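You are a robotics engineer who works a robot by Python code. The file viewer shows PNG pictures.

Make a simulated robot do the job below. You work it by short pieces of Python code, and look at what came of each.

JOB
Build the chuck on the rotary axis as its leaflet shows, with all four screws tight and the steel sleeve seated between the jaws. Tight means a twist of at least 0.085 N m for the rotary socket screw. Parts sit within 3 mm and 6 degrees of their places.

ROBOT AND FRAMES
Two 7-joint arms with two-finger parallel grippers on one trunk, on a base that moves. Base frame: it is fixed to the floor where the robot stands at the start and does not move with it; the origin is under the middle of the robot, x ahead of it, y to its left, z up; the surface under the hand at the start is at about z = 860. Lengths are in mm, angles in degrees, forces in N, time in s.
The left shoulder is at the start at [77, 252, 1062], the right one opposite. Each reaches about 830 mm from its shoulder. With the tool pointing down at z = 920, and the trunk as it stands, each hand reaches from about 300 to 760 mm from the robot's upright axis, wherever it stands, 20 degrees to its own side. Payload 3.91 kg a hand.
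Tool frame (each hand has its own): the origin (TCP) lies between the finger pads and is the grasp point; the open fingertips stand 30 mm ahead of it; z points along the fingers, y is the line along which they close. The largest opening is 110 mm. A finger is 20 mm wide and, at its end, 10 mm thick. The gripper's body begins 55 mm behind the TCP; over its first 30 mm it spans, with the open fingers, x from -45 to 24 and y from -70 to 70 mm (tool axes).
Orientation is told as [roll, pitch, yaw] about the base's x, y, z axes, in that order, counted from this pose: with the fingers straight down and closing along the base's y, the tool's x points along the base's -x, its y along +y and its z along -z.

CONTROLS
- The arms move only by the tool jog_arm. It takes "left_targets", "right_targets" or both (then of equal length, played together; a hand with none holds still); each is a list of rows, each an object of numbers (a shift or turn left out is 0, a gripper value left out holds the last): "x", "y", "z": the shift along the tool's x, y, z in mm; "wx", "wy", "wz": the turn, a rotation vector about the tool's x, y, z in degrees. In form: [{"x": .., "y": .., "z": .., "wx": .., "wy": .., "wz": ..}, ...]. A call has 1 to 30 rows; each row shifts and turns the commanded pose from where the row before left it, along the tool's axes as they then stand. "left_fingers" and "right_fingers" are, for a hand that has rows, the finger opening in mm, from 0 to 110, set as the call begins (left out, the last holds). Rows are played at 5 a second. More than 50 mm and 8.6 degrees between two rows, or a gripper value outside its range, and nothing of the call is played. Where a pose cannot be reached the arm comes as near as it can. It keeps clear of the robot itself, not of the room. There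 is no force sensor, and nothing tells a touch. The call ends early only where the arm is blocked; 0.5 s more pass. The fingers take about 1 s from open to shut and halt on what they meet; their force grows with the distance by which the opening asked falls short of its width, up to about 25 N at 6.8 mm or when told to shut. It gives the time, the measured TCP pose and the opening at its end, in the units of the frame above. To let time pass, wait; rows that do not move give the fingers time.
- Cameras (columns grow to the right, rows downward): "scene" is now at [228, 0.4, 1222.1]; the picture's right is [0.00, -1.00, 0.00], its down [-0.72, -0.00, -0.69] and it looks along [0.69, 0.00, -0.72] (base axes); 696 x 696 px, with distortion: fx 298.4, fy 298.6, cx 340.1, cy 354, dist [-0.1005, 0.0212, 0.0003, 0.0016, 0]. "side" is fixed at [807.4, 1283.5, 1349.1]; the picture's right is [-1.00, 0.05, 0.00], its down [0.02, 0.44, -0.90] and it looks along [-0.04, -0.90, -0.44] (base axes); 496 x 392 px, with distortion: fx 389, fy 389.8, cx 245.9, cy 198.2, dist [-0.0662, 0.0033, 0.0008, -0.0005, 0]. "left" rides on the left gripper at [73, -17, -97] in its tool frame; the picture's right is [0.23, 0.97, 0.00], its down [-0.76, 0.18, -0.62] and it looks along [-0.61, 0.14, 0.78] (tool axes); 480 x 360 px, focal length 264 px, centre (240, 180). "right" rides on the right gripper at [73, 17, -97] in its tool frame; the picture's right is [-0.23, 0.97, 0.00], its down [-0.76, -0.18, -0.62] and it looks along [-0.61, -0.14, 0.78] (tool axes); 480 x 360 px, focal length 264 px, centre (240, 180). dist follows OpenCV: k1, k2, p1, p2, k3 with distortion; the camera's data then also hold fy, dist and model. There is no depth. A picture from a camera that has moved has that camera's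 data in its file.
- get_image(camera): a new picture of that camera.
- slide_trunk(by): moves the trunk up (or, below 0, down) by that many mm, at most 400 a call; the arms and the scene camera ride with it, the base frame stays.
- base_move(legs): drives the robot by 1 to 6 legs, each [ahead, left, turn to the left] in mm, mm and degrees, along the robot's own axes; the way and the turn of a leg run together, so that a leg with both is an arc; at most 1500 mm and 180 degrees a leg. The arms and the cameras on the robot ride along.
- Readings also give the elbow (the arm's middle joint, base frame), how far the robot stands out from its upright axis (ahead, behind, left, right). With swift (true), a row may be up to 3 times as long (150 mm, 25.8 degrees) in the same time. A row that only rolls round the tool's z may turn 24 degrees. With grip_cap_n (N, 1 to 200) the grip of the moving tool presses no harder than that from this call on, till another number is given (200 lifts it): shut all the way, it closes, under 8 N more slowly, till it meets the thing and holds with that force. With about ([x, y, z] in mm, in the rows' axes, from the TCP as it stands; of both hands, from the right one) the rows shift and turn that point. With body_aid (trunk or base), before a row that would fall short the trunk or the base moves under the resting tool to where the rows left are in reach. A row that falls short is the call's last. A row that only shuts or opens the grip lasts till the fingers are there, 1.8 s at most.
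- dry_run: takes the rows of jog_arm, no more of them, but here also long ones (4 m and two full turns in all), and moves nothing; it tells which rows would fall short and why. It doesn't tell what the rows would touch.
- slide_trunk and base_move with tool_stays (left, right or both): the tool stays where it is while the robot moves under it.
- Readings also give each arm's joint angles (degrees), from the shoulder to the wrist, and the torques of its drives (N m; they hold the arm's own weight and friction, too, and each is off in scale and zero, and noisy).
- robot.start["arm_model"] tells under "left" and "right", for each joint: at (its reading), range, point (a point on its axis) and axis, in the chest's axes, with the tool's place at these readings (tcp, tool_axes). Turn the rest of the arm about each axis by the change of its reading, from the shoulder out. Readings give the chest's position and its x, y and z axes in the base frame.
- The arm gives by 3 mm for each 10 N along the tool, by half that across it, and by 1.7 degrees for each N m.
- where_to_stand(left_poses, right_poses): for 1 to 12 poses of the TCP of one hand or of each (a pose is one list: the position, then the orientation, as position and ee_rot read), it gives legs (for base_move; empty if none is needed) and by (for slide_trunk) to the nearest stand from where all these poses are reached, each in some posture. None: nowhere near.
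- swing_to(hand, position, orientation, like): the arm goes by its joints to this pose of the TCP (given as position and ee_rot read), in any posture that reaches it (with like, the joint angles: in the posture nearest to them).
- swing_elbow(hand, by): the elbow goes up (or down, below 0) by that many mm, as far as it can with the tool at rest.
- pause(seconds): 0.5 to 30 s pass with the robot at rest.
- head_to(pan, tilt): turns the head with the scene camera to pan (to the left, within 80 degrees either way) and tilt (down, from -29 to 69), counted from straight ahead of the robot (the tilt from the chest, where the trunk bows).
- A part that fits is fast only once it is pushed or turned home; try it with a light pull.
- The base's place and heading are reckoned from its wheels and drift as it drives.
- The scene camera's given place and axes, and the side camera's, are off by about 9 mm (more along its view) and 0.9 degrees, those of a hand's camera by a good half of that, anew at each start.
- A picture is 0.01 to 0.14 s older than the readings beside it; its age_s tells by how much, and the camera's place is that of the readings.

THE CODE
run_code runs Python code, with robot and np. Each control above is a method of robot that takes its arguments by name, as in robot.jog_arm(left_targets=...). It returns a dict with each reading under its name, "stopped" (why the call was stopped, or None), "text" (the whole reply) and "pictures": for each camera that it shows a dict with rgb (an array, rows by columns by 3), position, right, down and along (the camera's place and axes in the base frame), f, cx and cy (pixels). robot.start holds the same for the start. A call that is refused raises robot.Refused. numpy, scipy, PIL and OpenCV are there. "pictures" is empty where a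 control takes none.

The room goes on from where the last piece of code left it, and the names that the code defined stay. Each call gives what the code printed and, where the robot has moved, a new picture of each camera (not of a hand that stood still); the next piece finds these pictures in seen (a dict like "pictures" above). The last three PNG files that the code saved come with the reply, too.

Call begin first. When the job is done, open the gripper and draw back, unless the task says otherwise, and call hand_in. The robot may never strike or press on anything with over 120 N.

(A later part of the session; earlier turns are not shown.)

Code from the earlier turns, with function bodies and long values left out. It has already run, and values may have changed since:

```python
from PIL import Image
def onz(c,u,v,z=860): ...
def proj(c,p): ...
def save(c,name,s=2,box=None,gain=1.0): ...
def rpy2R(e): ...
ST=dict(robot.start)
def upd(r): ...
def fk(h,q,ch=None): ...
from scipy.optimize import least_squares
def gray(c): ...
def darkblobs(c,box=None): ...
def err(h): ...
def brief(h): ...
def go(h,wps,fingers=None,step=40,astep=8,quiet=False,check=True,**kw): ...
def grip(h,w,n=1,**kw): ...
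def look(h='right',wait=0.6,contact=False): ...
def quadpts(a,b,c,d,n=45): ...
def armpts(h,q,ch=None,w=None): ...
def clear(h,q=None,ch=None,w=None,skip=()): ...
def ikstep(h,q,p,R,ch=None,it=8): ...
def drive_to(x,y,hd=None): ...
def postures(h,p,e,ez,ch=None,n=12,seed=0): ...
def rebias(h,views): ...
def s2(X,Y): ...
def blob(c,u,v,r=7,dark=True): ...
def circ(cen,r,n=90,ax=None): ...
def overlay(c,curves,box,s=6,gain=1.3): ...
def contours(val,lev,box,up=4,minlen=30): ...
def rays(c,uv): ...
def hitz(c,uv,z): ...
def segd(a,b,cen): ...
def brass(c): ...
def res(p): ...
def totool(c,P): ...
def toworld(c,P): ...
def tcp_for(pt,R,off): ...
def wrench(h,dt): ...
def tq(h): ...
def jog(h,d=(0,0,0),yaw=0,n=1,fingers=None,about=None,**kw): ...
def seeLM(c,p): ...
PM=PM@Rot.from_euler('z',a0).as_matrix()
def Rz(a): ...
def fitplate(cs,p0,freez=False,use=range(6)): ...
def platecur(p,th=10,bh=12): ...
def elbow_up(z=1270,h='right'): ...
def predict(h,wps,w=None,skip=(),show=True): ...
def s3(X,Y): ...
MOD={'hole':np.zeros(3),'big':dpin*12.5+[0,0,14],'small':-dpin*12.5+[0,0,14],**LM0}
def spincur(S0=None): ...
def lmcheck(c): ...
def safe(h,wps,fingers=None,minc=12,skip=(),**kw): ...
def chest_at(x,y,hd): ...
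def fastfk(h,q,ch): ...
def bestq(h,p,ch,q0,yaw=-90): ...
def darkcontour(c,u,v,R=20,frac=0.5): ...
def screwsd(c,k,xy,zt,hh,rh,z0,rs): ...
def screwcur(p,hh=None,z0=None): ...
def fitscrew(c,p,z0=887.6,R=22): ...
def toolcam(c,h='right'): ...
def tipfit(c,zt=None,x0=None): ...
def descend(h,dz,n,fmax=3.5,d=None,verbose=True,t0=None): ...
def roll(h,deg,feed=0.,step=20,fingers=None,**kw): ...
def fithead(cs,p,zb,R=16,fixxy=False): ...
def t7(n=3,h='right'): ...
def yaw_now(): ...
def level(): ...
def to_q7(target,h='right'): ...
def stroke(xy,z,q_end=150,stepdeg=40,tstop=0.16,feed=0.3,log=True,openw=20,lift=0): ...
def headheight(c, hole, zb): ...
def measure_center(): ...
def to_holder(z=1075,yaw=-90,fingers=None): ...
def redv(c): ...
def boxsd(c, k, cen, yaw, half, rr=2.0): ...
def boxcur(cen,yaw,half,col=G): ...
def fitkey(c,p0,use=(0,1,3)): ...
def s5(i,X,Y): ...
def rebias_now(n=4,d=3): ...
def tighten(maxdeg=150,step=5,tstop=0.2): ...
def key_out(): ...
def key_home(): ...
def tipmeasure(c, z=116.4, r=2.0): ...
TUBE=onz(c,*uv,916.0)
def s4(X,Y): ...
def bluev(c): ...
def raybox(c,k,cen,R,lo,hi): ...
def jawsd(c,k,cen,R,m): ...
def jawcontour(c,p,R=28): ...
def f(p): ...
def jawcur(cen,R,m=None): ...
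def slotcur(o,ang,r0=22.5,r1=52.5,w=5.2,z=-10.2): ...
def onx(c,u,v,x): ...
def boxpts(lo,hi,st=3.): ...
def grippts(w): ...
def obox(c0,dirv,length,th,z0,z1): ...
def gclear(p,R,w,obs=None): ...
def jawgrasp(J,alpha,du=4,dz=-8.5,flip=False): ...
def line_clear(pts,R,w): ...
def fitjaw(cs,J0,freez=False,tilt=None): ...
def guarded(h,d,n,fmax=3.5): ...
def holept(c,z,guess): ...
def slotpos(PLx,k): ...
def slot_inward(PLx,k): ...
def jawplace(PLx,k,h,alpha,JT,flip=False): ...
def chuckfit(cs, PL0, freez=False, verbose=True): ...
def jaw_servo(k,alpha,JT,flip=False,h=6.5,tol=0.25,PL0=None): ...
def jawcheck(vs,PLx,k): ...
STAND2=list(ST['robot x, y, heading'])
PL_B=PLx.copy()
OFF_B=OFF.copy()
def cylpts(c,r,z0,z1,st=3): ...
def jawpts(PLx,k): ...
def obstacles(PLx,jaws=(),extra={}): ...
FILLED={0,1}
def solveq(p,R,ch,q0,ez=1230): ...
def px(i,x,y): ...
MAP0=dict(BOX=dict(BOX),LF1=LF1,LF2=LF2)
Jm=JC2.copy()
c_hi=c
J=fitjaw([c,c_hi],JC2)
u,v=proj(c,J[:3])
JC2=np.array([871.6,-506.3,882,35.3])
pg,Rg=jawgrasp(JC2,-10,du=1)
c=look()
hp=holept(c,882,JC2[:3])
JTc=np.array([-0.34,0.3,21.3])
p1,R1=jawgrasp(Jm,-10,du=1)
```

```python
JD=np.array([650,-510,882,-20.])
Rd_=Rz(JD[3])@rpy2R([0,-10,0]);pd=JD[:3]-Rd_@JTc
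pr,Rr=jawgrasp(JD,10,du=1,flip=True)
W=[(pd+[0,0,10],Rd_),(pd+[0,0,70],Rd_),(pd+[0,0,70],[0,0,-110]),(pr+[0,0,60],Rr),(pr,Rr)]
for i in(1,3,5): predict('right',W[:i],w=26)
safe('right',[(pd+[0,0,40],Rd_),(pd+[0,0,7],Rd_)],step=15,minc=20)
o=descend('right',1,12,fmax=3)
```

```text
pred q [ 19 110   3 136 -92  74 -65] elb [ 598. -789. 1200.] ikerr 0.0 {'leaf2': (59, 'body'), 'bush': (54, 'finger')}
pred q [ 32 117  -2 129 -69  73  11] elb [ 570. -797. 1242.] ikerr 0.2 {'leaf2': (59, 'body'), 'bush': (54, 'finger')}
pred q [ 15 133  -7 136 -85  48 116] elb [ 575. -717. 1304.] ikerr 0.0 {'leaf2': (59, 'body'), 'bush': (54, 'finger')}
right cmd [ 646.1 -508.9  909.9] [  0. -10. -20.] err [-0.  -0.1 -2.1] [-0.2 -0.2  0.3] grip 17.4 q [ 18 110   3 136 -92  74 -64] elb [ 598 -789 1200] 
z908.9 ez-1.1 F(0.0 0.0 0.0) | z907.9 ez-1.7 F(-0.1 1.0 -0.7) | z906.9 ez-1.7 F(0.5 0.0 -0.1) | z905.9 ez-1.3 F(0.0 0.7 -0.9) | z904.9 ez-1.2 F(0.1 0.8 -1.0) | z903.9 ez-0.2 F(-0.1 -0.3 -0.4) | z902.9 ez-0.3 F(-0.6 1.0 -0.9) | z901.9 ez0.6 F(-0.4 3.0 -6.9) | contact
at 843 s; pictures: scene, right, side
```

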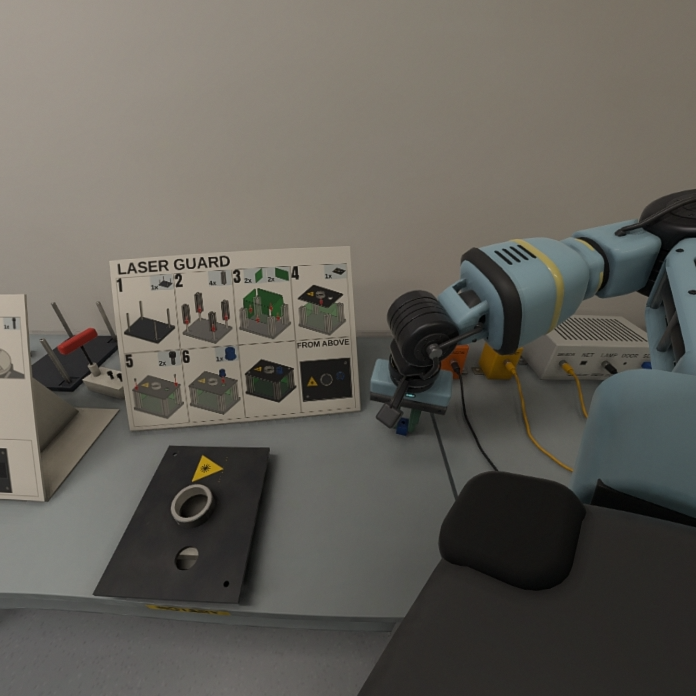

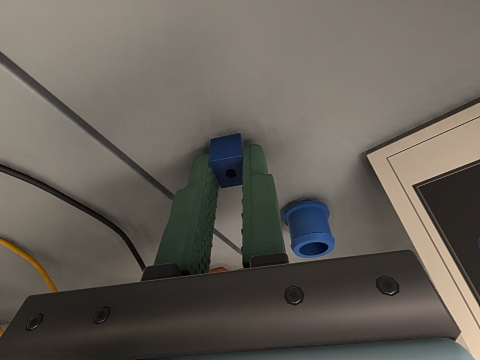

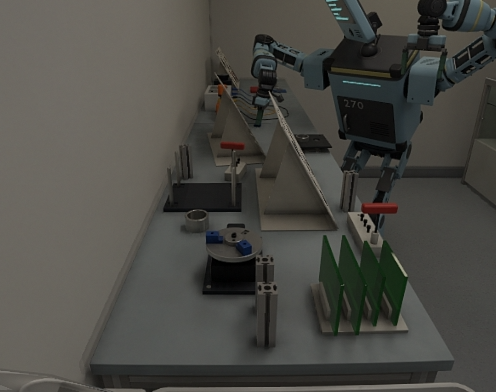

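```python
jog('right',[0,0,0.8]);print(grip('right',21),grip('right',28))
jog('right',[0,0,15],n=3)
safe('right',[(pd+[0,0,70],Rd_),(pd+[0,0,70],[0,0,-110])],step=20,minc=20,quiet=True);v1=look()
safe('right',[(pr+[0,0,60],Rr),(pr+[0,0,25],Rr)],step=15,minc=20)
vs=rebias_now(d=2);c=look();print(holept(c,882,JD[:3]))
J=fitjaw([c,v1],JD)
u,v=proj(c,J[:3]);Image.fromarray(overlay(c,jawcur(J[:3],Rz(J[3])),np.array([u-60,v-60,u+60,v+60]).astype(int),s=7,gain=1.6)).save('a.png')
```

```text
21.4 28.3
right cmd [ 646.  -508.6  928. ] [  0.  10. 160.] err [ 0.2 -0.  -1.3] [-0.  -0.1  0.1] grip 28.3 q [ 20 131  -6 136 -82  54 113] elb [ 566 -738 1302] 
bias [-0.19  0.78 -1.05] [-0.05 -0.14  0.1 ] [ 0.02  0.15 -0.1 ]
(array([ 650.62, -509.46,  882.  ]), (np.float64(232.4552661381654), np.float64(152.97083805209516)))
jaw [ 650.29 -510.26  882.    -19.88] 0.28 hole [array([ 650.28, -509.42]), array([ 649.8, -510.4])]
at 856 s; pictures: scene, right, side, a.png
```

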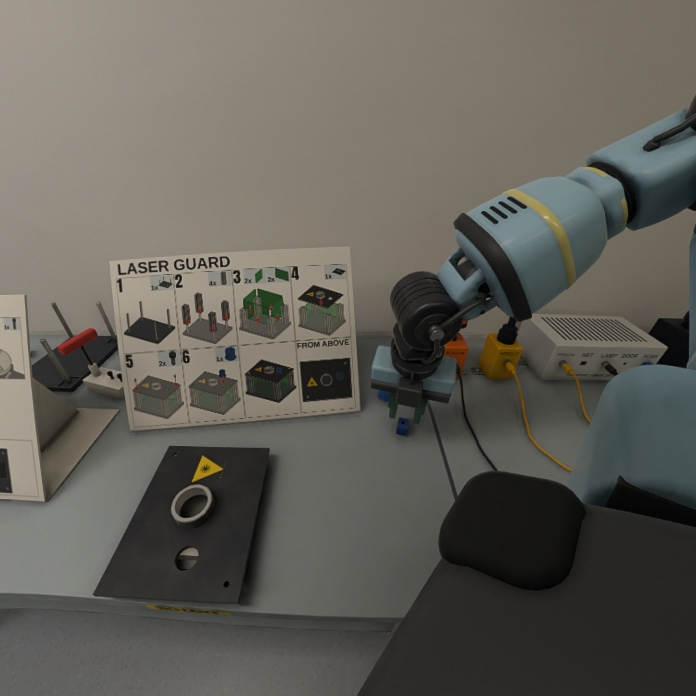

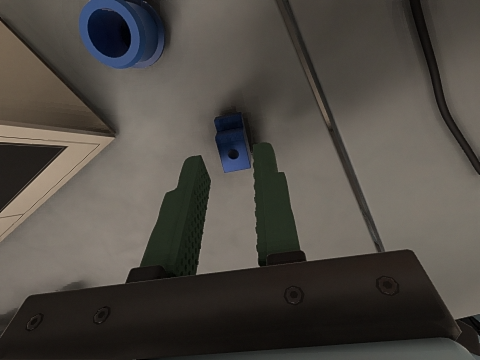

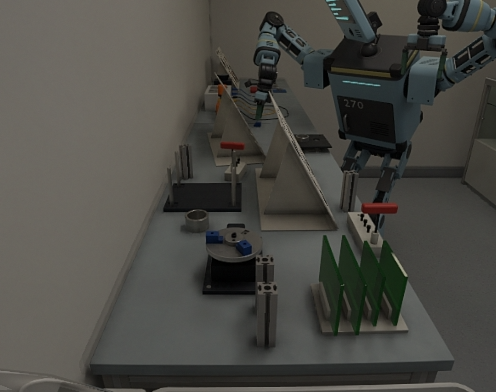

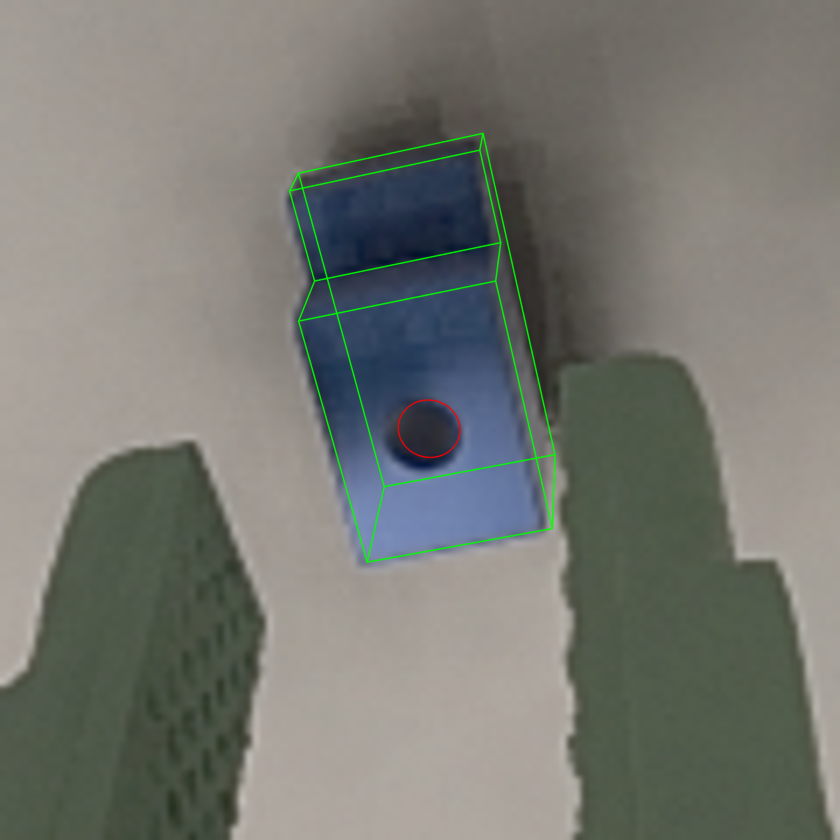

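```python
JD=np.array([650.3,-509.7,882,-19.9])
pr,Rr=jawgrasp(JD,10,du=1,dz=-10,flip=True)
go('right',[(pr+[0,0,22],Rr)],step=4,quiet=True)
ok=guarded('right',[0,0,-22],7);brief('right')
c0=look();hp=holept(c0,882,JD[:3]);print(hp,totool(c0,hp[0]))
print(grip('right',21),grip('right',6,n=3))
c=look();hp=holept(c,882,JD[:3]);JT=totool(c,hp[0])[0];print(hp,JT,err('right'))
RJ=c['R'].T@Rz(JD[3])
jog('right',[0,0,12],n=4);jog('right',[0,0,50],n=3);c2=look()
Image.fromarray(np.hstack([overlay(cc,jawcur(toworld(cc,JT)[0],cc['R']@RJ),np.array([195,115,265,200]),s=10,gain=1.8) for cc in(c,c2)])).save('a.png')
```

```text
[-0.2  0.3 -0.7] [-0.6 -0.3 -0.1] [ 1.2 -0.1  0.4] [-0.4  0.6  0.3] [ 0.4  0.5 -0.6] [-0.4 -0.7  0.2] 
right cmd [ 646.3 -508.3  901.5] [  0.   10.  160.1] err [2.3 0.1 0.2] [-0.  -0.1  0. ] grip 28.3 q [ 15 130  -6 136 -87  52 116] elb [ 580 -728 1291] 
(array([ 650.74, -509.28,  882.  ]), (np.float64(229.17641418983698), np.float64(172.53020134228186))) [[ 0.73 -0.04 20.  ]]
21.5 17.6
(array([ 649.81, -510.39,  882.  ]), (np.float64(231.76497695852535), np.float64(172.8963133640553))) [ 0.25  1.31 19.9 ] (array([2.16, 0.07, 0.16]), array([-0.03, -0.09,  0.  ]))
at 866 s; pictures: scene, right, side, a.png
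```

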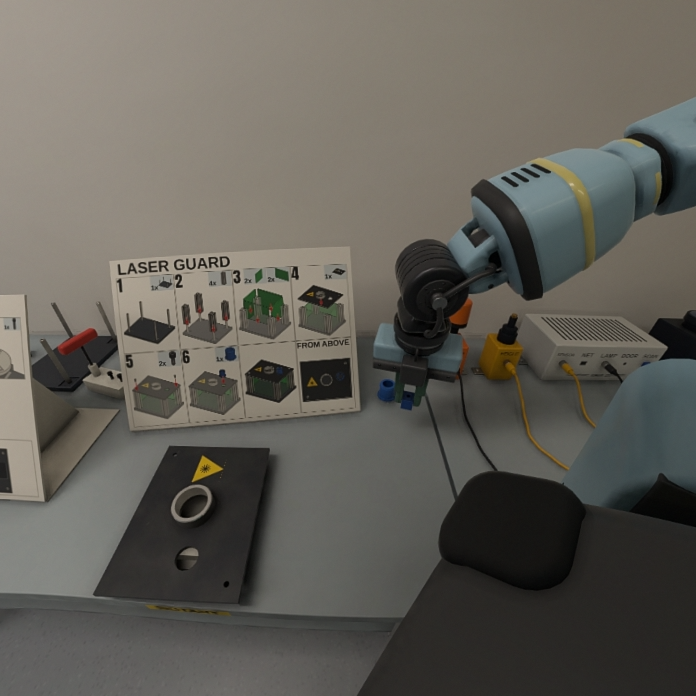

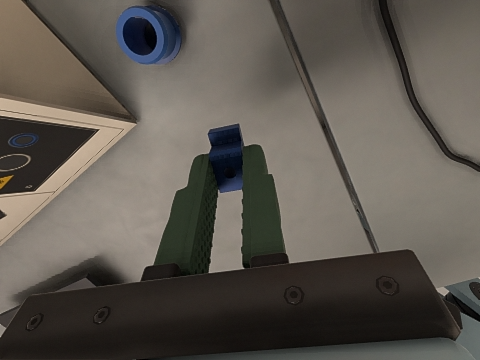

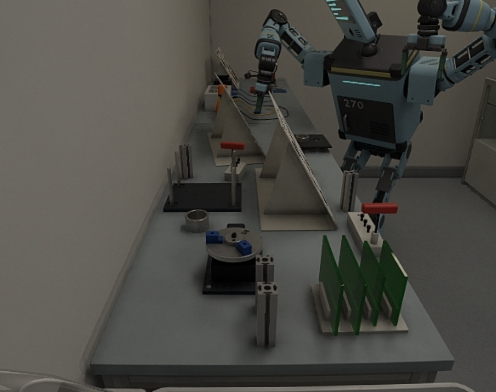

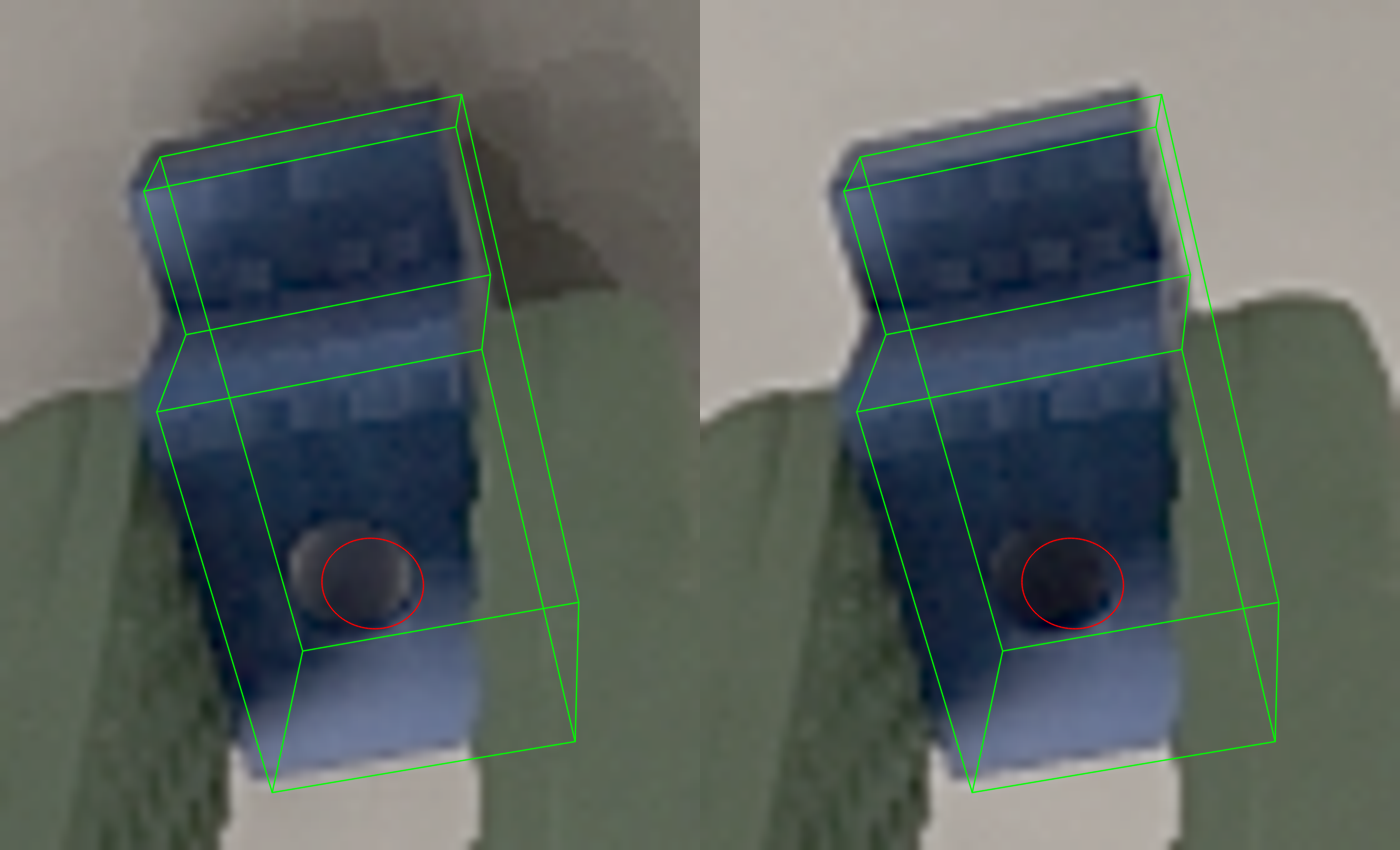

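```python
JT=totool(c,onz(c,229.6,172.0,882))[0];print(JT);JCin=c2
safe('right',[([660,-530,1040],[0,5,-150]),([700,-540,1110],[0,0,-100]),([726,-545,1185],[5,0,-74])],step=25,minc=20)
elbow_up(1270)
drive_to(23.5,-503)
drive_to(23.5,-503,28.5)
drive_to(30,250)
upd(robot.head_to(pan=-20,tilt=35))
brief('right')
```

```text
[ 1.01  0.28 20.03]
right cmd [ 726. -545. 1185.] [  5.  -0. -74.] err [ 0.8 -0.7 -1.3] [-0.4 -0.   0.1] grip 17.6 q [ 34 121  19  97 -59 103 -46] elb [ 550 -790 1270] 
base [24.3, -502.1, 45.6] None chest [59.1, -464.0, 1103.2]
base [18.3, -504.6, 27.9] None chest [67.7, -477.2, 1103.4]
base [32.8, 258.2, 27.6] None chest [79.5, 284.0, 1104.4]
right cmd [ 598.     9.9 1184.7] [  5.3   0.  -91.7] err [0. 0. 0.] [0. 0. 0.] grip 17.6 q [ 35 120  18  98 -59 103 -45] elb [ 356 -176 1270]
at 886 s; pictures: scene, right, left, side
```

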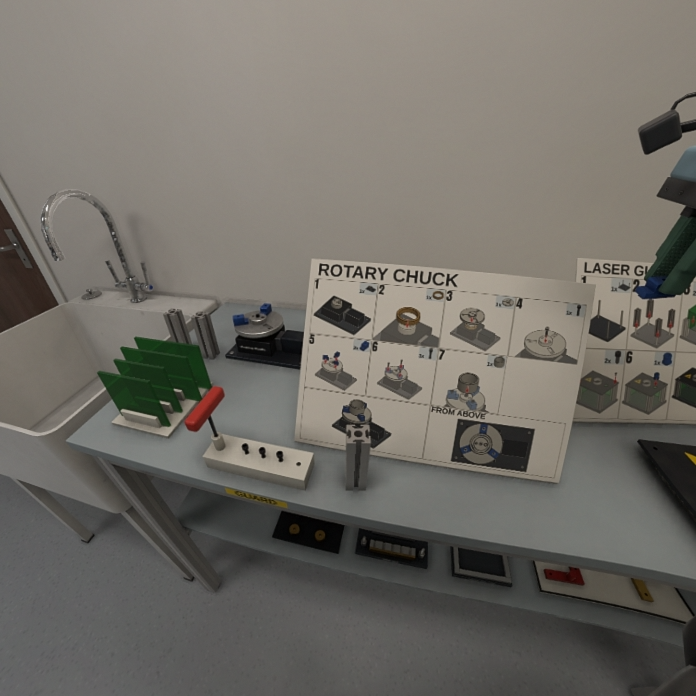

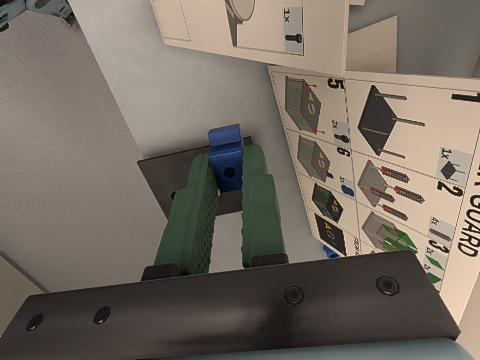

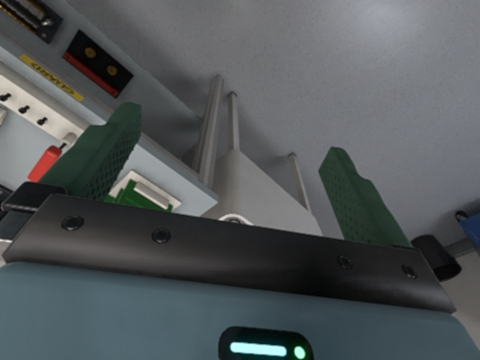

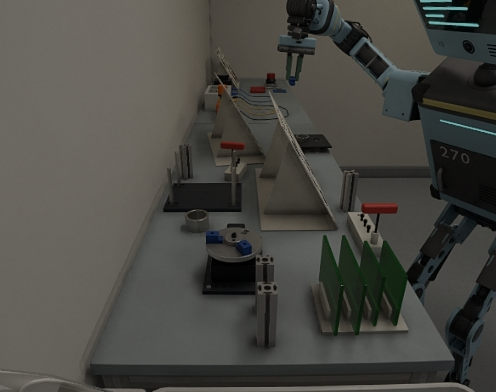

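```python
drive_to(38,945)
upd(robot.head_to(pan=-55,tilt=35))
c=look();brief('right')
save(c,'a.png',s=3,gain=1.3)
```

```text
base [39.5, 952.9, 27.3] None chest [89.0, 980.0, 1104.9]
right cmd [ 606.1  700.6 1183.3] [  5.2   0.  -92.1] err [0. 0. 0.] [0. 0. 0.] grip 17.6 q [ 35 120  18  98 -59 103 -45] elb [ 365  520 1272]
at 896 s; pictures: scene, right, left, side, a.png
```

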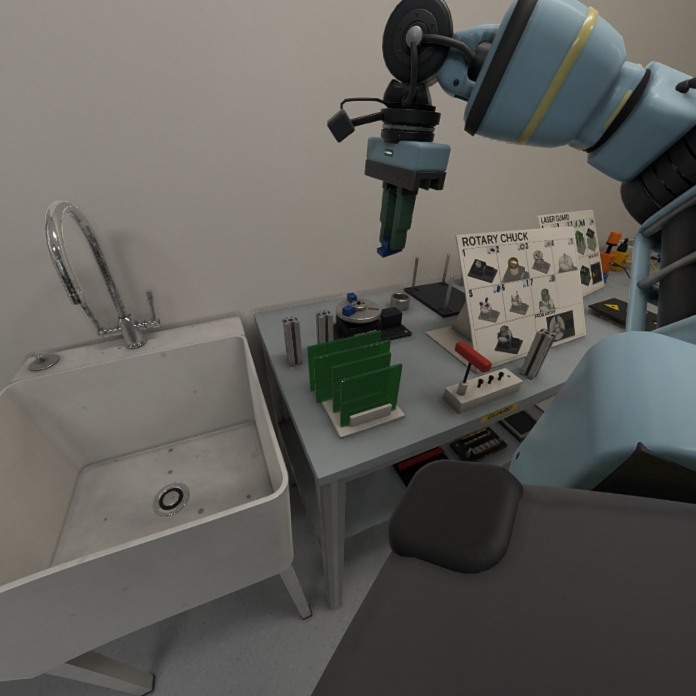

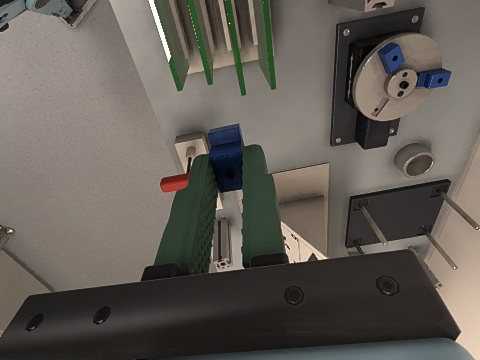

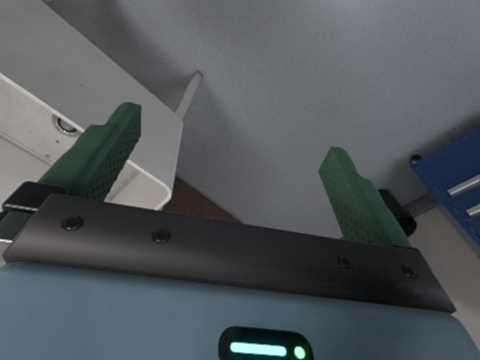

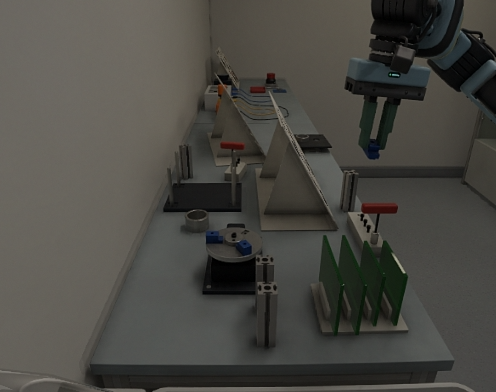

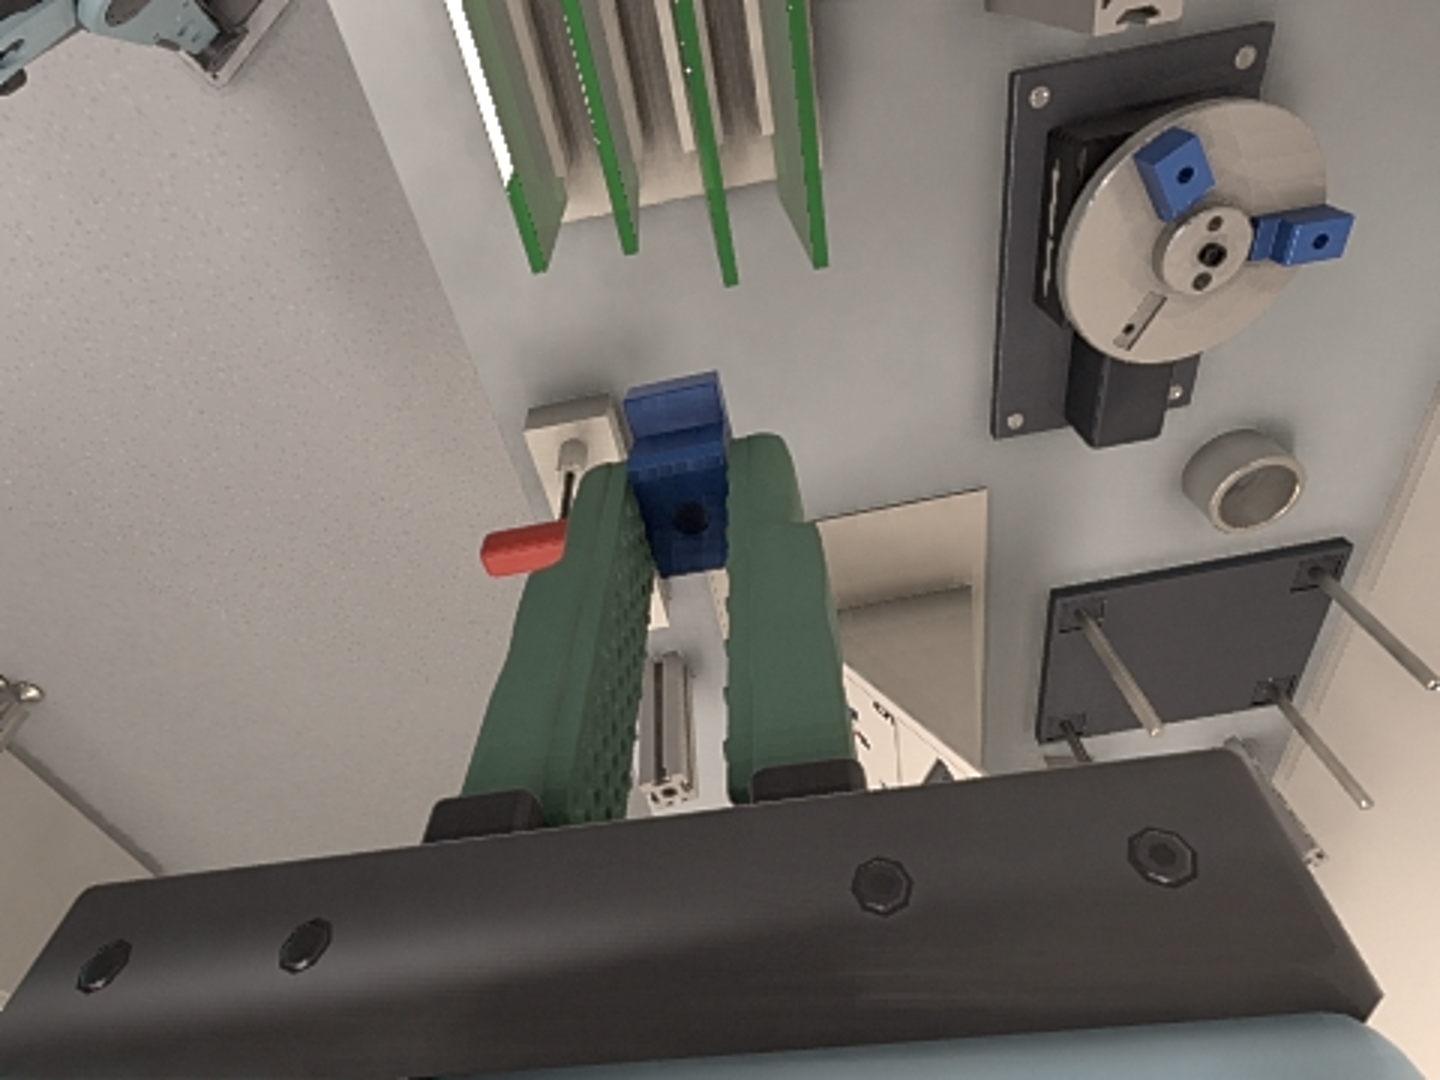

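```python
BOX=dict(MAP0['BOX']);LF1=MAP0['LF1'];LF2=MAP0['LF2']
def locate(c,guess_px):
    ob=[(k,np.array(blob(c,u,v,r=5,dark=False))) for k,(u,v) in guess_px.items()]
    def f(x): return np.concatenate([proj(c,np.r_[x[:2],948.3]+Rz(x[2]+94.6)@MOD[k]-[0,0,21.4])-uv for k,uv in ob])
    s=least_squares(f,[830,630,-95.]);print(s.x,s.fun.round(1));return np.array([s.x[0],s.x[1],948.3,s.x[2]])
PLn=locate(c,{'FL':(1039/3,97/3),'BL':(1245/3,56/3),'FR':(1015/3,421/3),'BR':(1175/3,393/3)})
def fromB(P,PLx):
    P=np.array(P,float);return Rz(PLx[3]-PL_B[3])@(P-PL_B[:3])+PLx[:3]
sb=fromB([STAND2[0],STAND2[1],948.3],PLn);print(STAND2,sb,STAND2[2]+PLn[3]-PL_B[3],OFF_B,PL_B)
print('tube',fromB(TUBE,PLn),onz(c,572/3,453/3,916))
```

```text
[827.51 615.3  -96.71] [ 0.1  0.  -0.1 -0.1  0.2  0.1 -0.2  0. ]
[193.1, 1102.9, 11.2] [ 207.57 1093.06  948.31] 10.35099636457511 [18.48  6.93  0.  ] [820.05 634.38 948.29 -95.86]
tube [513.07 572.64 916.01] [520.74 587.04 916.  ]
at 896 s; pictures: none, as the robot has not moved
```

```python
OFF=OFF_B+PLn[:3]-PL_B[:3]
q0=[20,120,10,80,-60,90,-45]
for st in [(207,1093,10.4),(215,1080,14),(210,1060,14),(215,1060,18)]:
    ch=chest_at(*st);print(st)
    for nm,p in [('k%d'%k,np.r_[slotpos(PLn,k)[:2],1095]) for k in range(3)]+[('scr0',fromB([502,540.6,927],PLn)),('scr2',fromB([497.8,484.8,927],PLn)),('key',fromB([506,587,980],PLn)),('keyup',fromB([506,587,1060],PLn))]:
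        q,e=solveq(p,rpy2R([0,0,-95]),ch,q0);print('   ',nm,np.round(q).astype(int),round(e,1),fk('right',q,ch)[2][3].round(),{k:v for k,v in clear('right',q,ch,26).items() if v[0]<40})
```

```text
(207, 1093, 10.4)
    k0 [ -3 126  31  69 -60  93 -75] 0.0 [ 505.  628. 1254.] {}
    k1 [-25 134  46  34 -62 100 -93] 0.1 [ 576.  678. 1219.] {}
    k2 [ -2 123  26  60 -61  95 -87] 0.0 [ 498.  616. 1244.] {}
    scr0 [ 87 131 -74 118 -76  71 -87] 0.0 [ 216.  565. 1209.] {'panes': (39, 'cam'), 'key': (4, 'body')}
    scr2 [ 84 130 -76 107 -72  70 -98] 0.0 [ 225.  564. 1214.] {'key': (17, 'cam')}
    key [ 93 131 -65 125 -73  83 -78] 0.0 [ 205.  565. 1197.] {'key': (-9, 'finger')}
    keyup [ 92 131 -50 119 -66  96 -79] 0.0 [ 208.  567. 1205.] {}
(215, 1080, 14)
    k0 [  7 120  24  77 -63  94 -71] 0.0 [ 508.  605. 1248.] {}
    k1 [-12 128  31  49 -59  96 -87] 0.0 [ 568.  649. 1238.] {}
    k2 [ 11 119  16  68 -63  95 -83] 0.0 [ 496.  596. 1244.] {}
    scr0 [ 95 137 -80 121 -78  74 -87] 0.0 [ 212.  566. 1196.] {'panes': (39, 'cam'), 'key': (4, 'body')}
    scr2 [ 92 136 -82 110 -75  72 -98] 0.0 [ 222.  564. 1203.] {'key': (17, 'cam')}
    key [103 137 -70 128 -75  89 -78] 0.0 [ 204.  562. 1169.] {'key': (-9, 'finger')}
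    keyup [ 99 136 -54 122 -66  99 -79] 0.0 [ 210.  566. 1192.] {}
(210, 1060, 14)
    k0 [  6 123  24  78 -60  92 -69] 0.0 [ 509.  596. 1258.] {}
    k1 [-13 128  35  51 -60  96 -84] 0.0 [ 566.  632. 1238.] {}
    k2 [  9 119  19  70 -63  95 -80] 0.0 [ 496.  579. 1245.] {}
    scr0 [ 95 137 -79 125 -79  74 -83] 0.0 [ 210.  544. 1194.] {'panes': (39, 'cam'), 'key': (4, 'body')}
    scr2 [ 93 136 -81 114 -76  73 -94] 0.0 [ 215.  544. 1201.] {'key': (17, 'cam')}
    key [102 135 -69 131 -75  88 -73] 0.0 [ 206.  540. 1172.] {'key': (-9, 'finger')}
    keyup [ 99 135 -52 125 -65  98 -74] 0.0 [ 211.  543. 1193.] {}
(215, 1060, 18)
    k0 [ 18 117  16  82 -64  95 -67] 0.0 [ 512.  586. 1245.] {}
    k1 [ -2 123  24  57 -60  95 -83] 0.0 [ 565.  624. 1243.] {}
    k2 [ 25 117   4  74 -63  95 -79] 0.0 [ 496.  577. 1245.] {}
    scr0 [ 98 144 -83 125 -79  75 -86] 0.0 [ 211.  563. 1192.] {'panes': (39, 'cam'), 'key': (4, 'body')}
    scr2 [ 95 143 -85 114 -75  72 -97] 0.0 [ 221.  562. 1203.] {'key': (17, 'cam')}
    key [110 142 -72 131 -77  93 -76] 0.1 [ 206.  554. 1146.] {'key': (-9, 'finger')}
    keyup [104 142 -56 125 -66 101 -77] 0.0 [ 213.  558. 1180.] {}
at 896 s; pictures: none, as the robot has not moved
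```

```python
drive_to(60,1085,12.5)
drive_to(208,1078)
brief('right')
safe('right',[([760,660,1110],[0,10,-125])],step=25,minc=25)
c=look()
def prj(PLx,c): return {k:proj(c,PLx[:3]+Rz(PLx[3]+94.6)@MOD[k]-[0,0,21.4]).round() for k in('FL','FR','BL','BR')}
print(prj(PLn,c));save(c,'a.png',s=3,gain=1.3)
```

```text
base [60.0, 1088.0, 12.2] None chest [114.7, 1099.9, 1103.5]
base [205.8, 1077.2, 12.0] None chest [263.8, 1091.2, 1104.1]
right cmd [ 689.2  687.5 1183.7] [   5.2    0.  -107.3] err [0. 0. 0.] [0. 0. 0.] grip 17.6 q [ 35 120  18  98 -59 103 -45] elb [ 409  574 1273] 
right cmd [ 760.  660. 1110.] [   0.   10. -125.] err [-0.9 -0.4 -0.6] [0.1 0.1 0.2] grip 17.6 q [ 22 116  16  87 -58  90 -38] elb [ 445  568 1239] 
{'FL': array([249.,  71.]), 'FR': array([329., 169.]), 'BL': array([316.,   9.]), 'BR': array([392., 127.])}
at 907 s; pictures: scene, right, left, side, a.png
```

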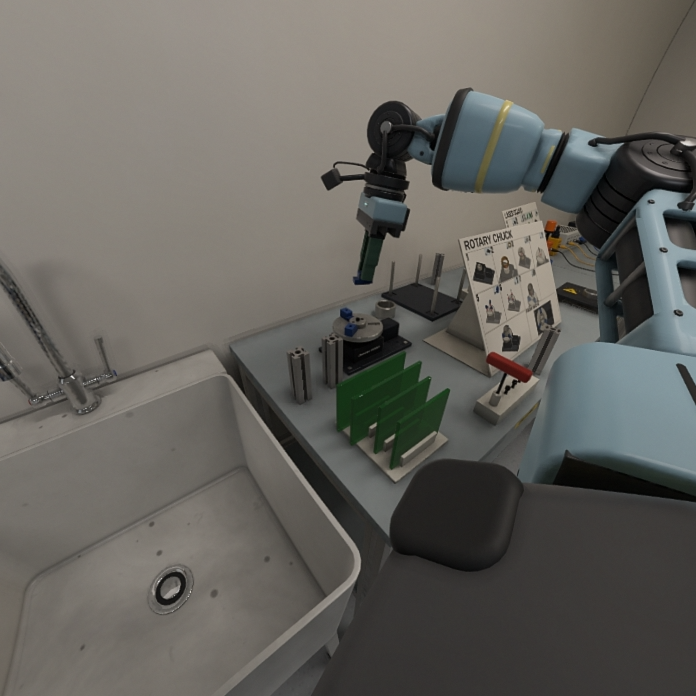

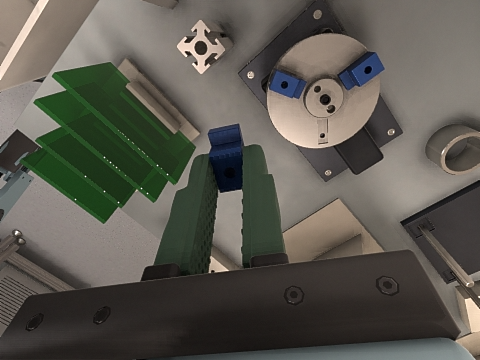

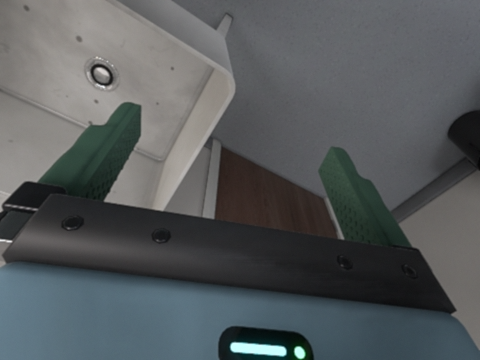

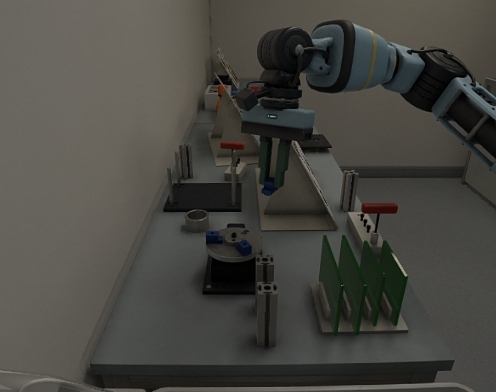

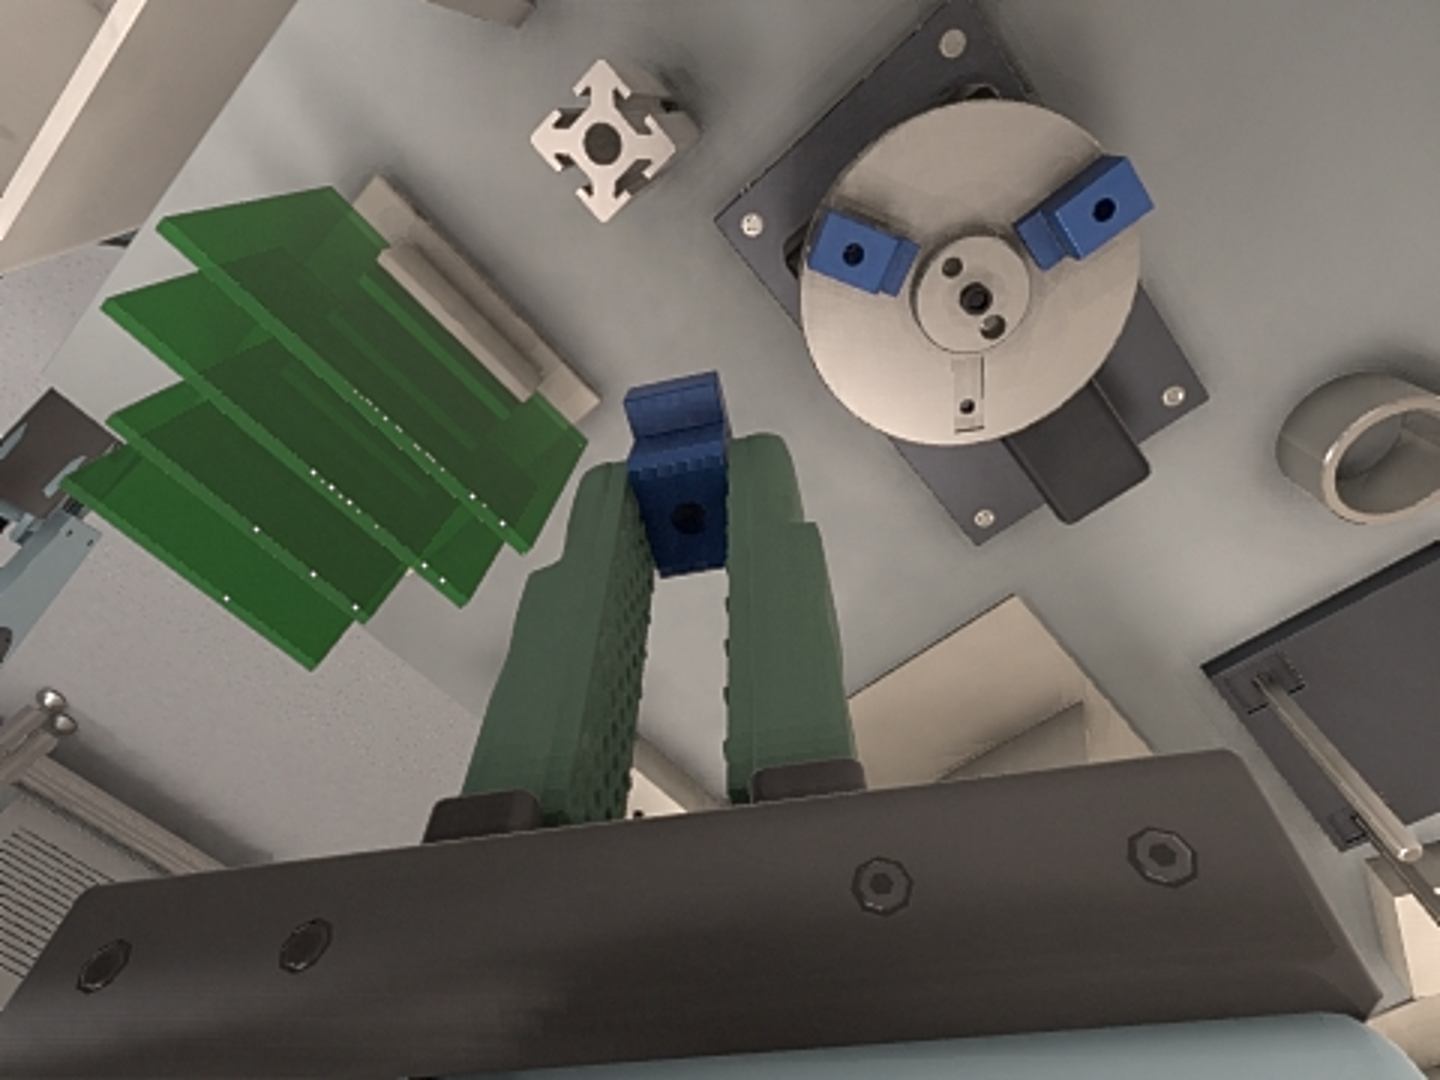

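```python
PLn=locate(c,{'FL':(751/3,224/3),'BL':(953/3,42/3),'FR':(984/3,517/3),'BR':(1174/3,396/3)})
OFF=OFF_B+PLn[:3]-PL_B[:3];print(OFF)
V=[c]
safe('right',[([770,640,1050],[0,10,-125])],step=20,minc=25,quiet=True);V.append(look())
safe('right',[([770,650,1040],[0,0,-60])],step=20,minc=25,quiet=True);V.append(look())
rebias('right',V)
def chuckfit4(cs,PL0,freez=True):
    ob=[]
    for c in cs:
        b=darkblobs(c)
        for j in (3,4,5,0,2):
            if j-3 in FILLED: continue
            d=np.linalg.norm(b[:,:2]-proj(c,PL0[:3]+Rz(PL0[3])@PM[j]),axis=1)
            if d.min()<3.5: ob.append((c,'h%d'%j,Rz(-94.6)@PM[j],b[d.argmin(),:2],1.))
        for k in('FL','FR','BL','BR'):
            P_=MOD[k]-[0,0,21.4];u,v=proj(c,PL0[:3]+Rz(PL0[3]+94.6)@P_)
            if 12<u<468 and 12<v<235:
                with np.errstate(all='ignore'):
                    try: uv=blob(c,u,v,r=6,dark=False)
                    except Exception: continue
                g=gray(c);ys,xs=np.indices(g.shape)
                if not np.isfinite(uv[0]): continue
                dd=np.hypot(xs-uv[0],ys-uv[1])
                if np.hypot(uv[0]-u,uv[1]-v)<3 and np.percentile(g[(dd>6)&(dd<8)],95)<0.8*np.median(g[dd<2.5]): ob.append((c,k,P_,np.array(uv),0.7))
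    def f(x): return np.r_[np.concatenate([(proj(c,x[:3]+Rz(x[3]+94.6)@P_)-uv)*w for c,k,P_,uv,w in ob]),(x[2]-PL0[2])*(0.3 if freez else 50)]
    s=least_squares(f,PL0,loss='soft_l1',f_scale=0.3)
    print('chuck',s.x,[(k,(r/w).round(1).tolist()) for (c,k,P_,uv,w),r in zip(ob,s.fun[:-1].reshape(-1,2))])
    return s.x
PLn=chuckfit4(V,PLn)
for k in(0,1):
    try: jawcheck(V,PLn,k)
    except Exception as e: print(e)
pp,Rp=jawplace(PLn,2,0,10,JT,True)
OB=obstacles(PLn,(0,1));print({k:v for k,v in gclear(pp,Rp,30,OB).items() if v[0]<60})
safe('right',[(pp+[0,0,60],Rp),(pp+[0,0,35],Rp)],step=15,minc=20)
```

```text
[825.12 610.61 -97.6 ] [ 0.8 -0.4 -1.  -0.4  0.2  0.3  0.1  0.7]
[ 23.56 -16.85   0.01]
bias [-0.11  0.2   0.05] [0.05 0.08 0.24] [ 0.07  0.03 -0.23]
chuck [824.31 610.79 948.18 -97.32] [('h5', [0.1, 0.4]), ('h0', [-0.0, 0.4]), ('h2', [-0.2, 0.3]), ('FL', [0.3, 0.4]), ('FR', [0.2, 0.5]), ('BL', [-0.2, 0.9]), ('BR', [-0.1, 0.7]), ('h5', [0.2, -0.5]), ('h0', [-0.1, -0.7]), ('h2', [-0.2, -0.9]), ('FL', [-0.3, -0.6]), ('FR', [0.1, -0.2]), ('BR', [-0.1, -0.2]), ('h0', [0.1, 0.2]), ('FL', [0.1, 0.3]), ('BL', [0.0, 0.2])]
jaw 0 hole - slot [-0.56  0.13 21.57] [array([0. , 0.5]), array([-0.1, -0.8]), array([-0.1,  0.1])]
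jaw 1 hole - slot [ 0.3  -0.27 21.32] [array([-0.1,  0.4]), array([ 0.1, -0.9]), array([-0.2,  0.1])]
{'plate': (np.float64(5.0), 'tip'), 'motor': (np.float64(23.1), 'tip'), 'jaw0': (np.float64(35.8), 'tip'), 'jaw1': (np.float64(35.7), 'tip')}
right cmd [ 795.3  573.2 1009.5] [   0.    10.  -127.3] err [-0.4  1.6  0.7] [-0.1 -0.  -0. ] grip 17.6 q [ 10 110  14  75 -62  81 -51] elb [ 467  560 1198]
at 914 s; pictures: scene, right, side
```

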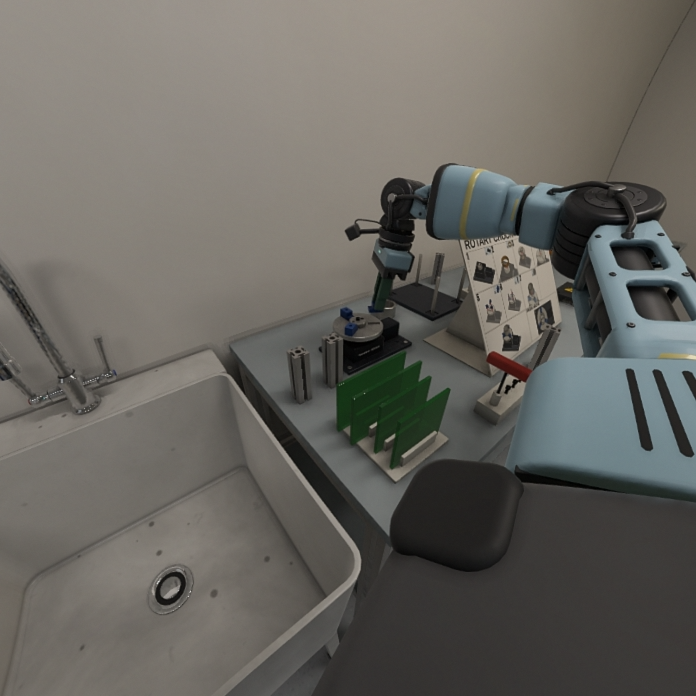

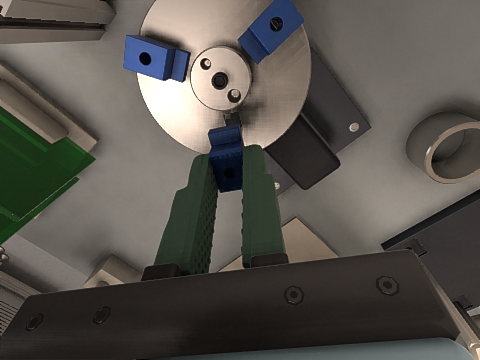

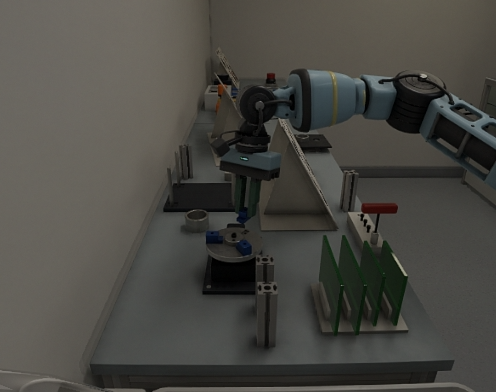

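```python
elbow_up(1235)
vs=rebias_now(d=2)
JH={0:np.array([-0.55,0.13,21.3]),1:np.array([0.3,-0.27,21.3])}
def chuck_by_jaws(c,PL0,verbose=True):
    ob=[]
    for k,o in JH.items():
        P_=slotpos(PL0,k)+o;u,v=proj(c,P_);r=max(5,int(1.8*3.1*264/np.linalg.norm(c['position']-P_)))
        if r<u<479-r and r<v<250: ob.append((P_-PL0[:3],np.array(blob(c,u,v,r=r))))
    s=least_squares(lambda x:np.concatenate([proj(c,np.r_[x,PL0[2]]+P_)-uv for P_,uv in ob]),PL0[:2])
    if verbose: print('by jaws',s.x,s.fun.round(1))
    return np.r_[s.x,PL0[2:]]
c=look();PLx=chuck_by_jaws(c,PLn)
p,R=jawplace(PLx,2,7,10,JT,True);go('right',[(p,R)],step=4)
c=look();PLx=chuck_by_jaws(c,PLx);print(slotpos(PLx,2)-toworld(c,JT)[0])
Image.fromarray(overlay(c,platecur(PLx)+jawcur(toworld(c,JT)[0],c['R']@RJ),np.array([100,0,340,220]),s=5,gain=1.3)).save('a.png')
```

```text
bias [-0.4   0.23  0.22] [-0.18  0.01 -0.  ] [-0.1  -0.15 -0.02]
by jaws [824.46 610.47] [ 0.1  0.1 -0.1 -0.1]
right cmd [795.5 572.9 981.5] [  -0.    10.  -127.3] err [ 0.9 -0.5 -0.1] [-0.2  0.  -0. ] grip 17.6 q [ 10 116   1  76 -52  72 -55] elb [ 473  570 1218] 
by jaws [824.37 610.57] [ 0.3  0.2 -0.2 -0.2]
[ -0.18   0.09 -28.03]
at 920 s; pictures: scene, right, side, a.png
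```

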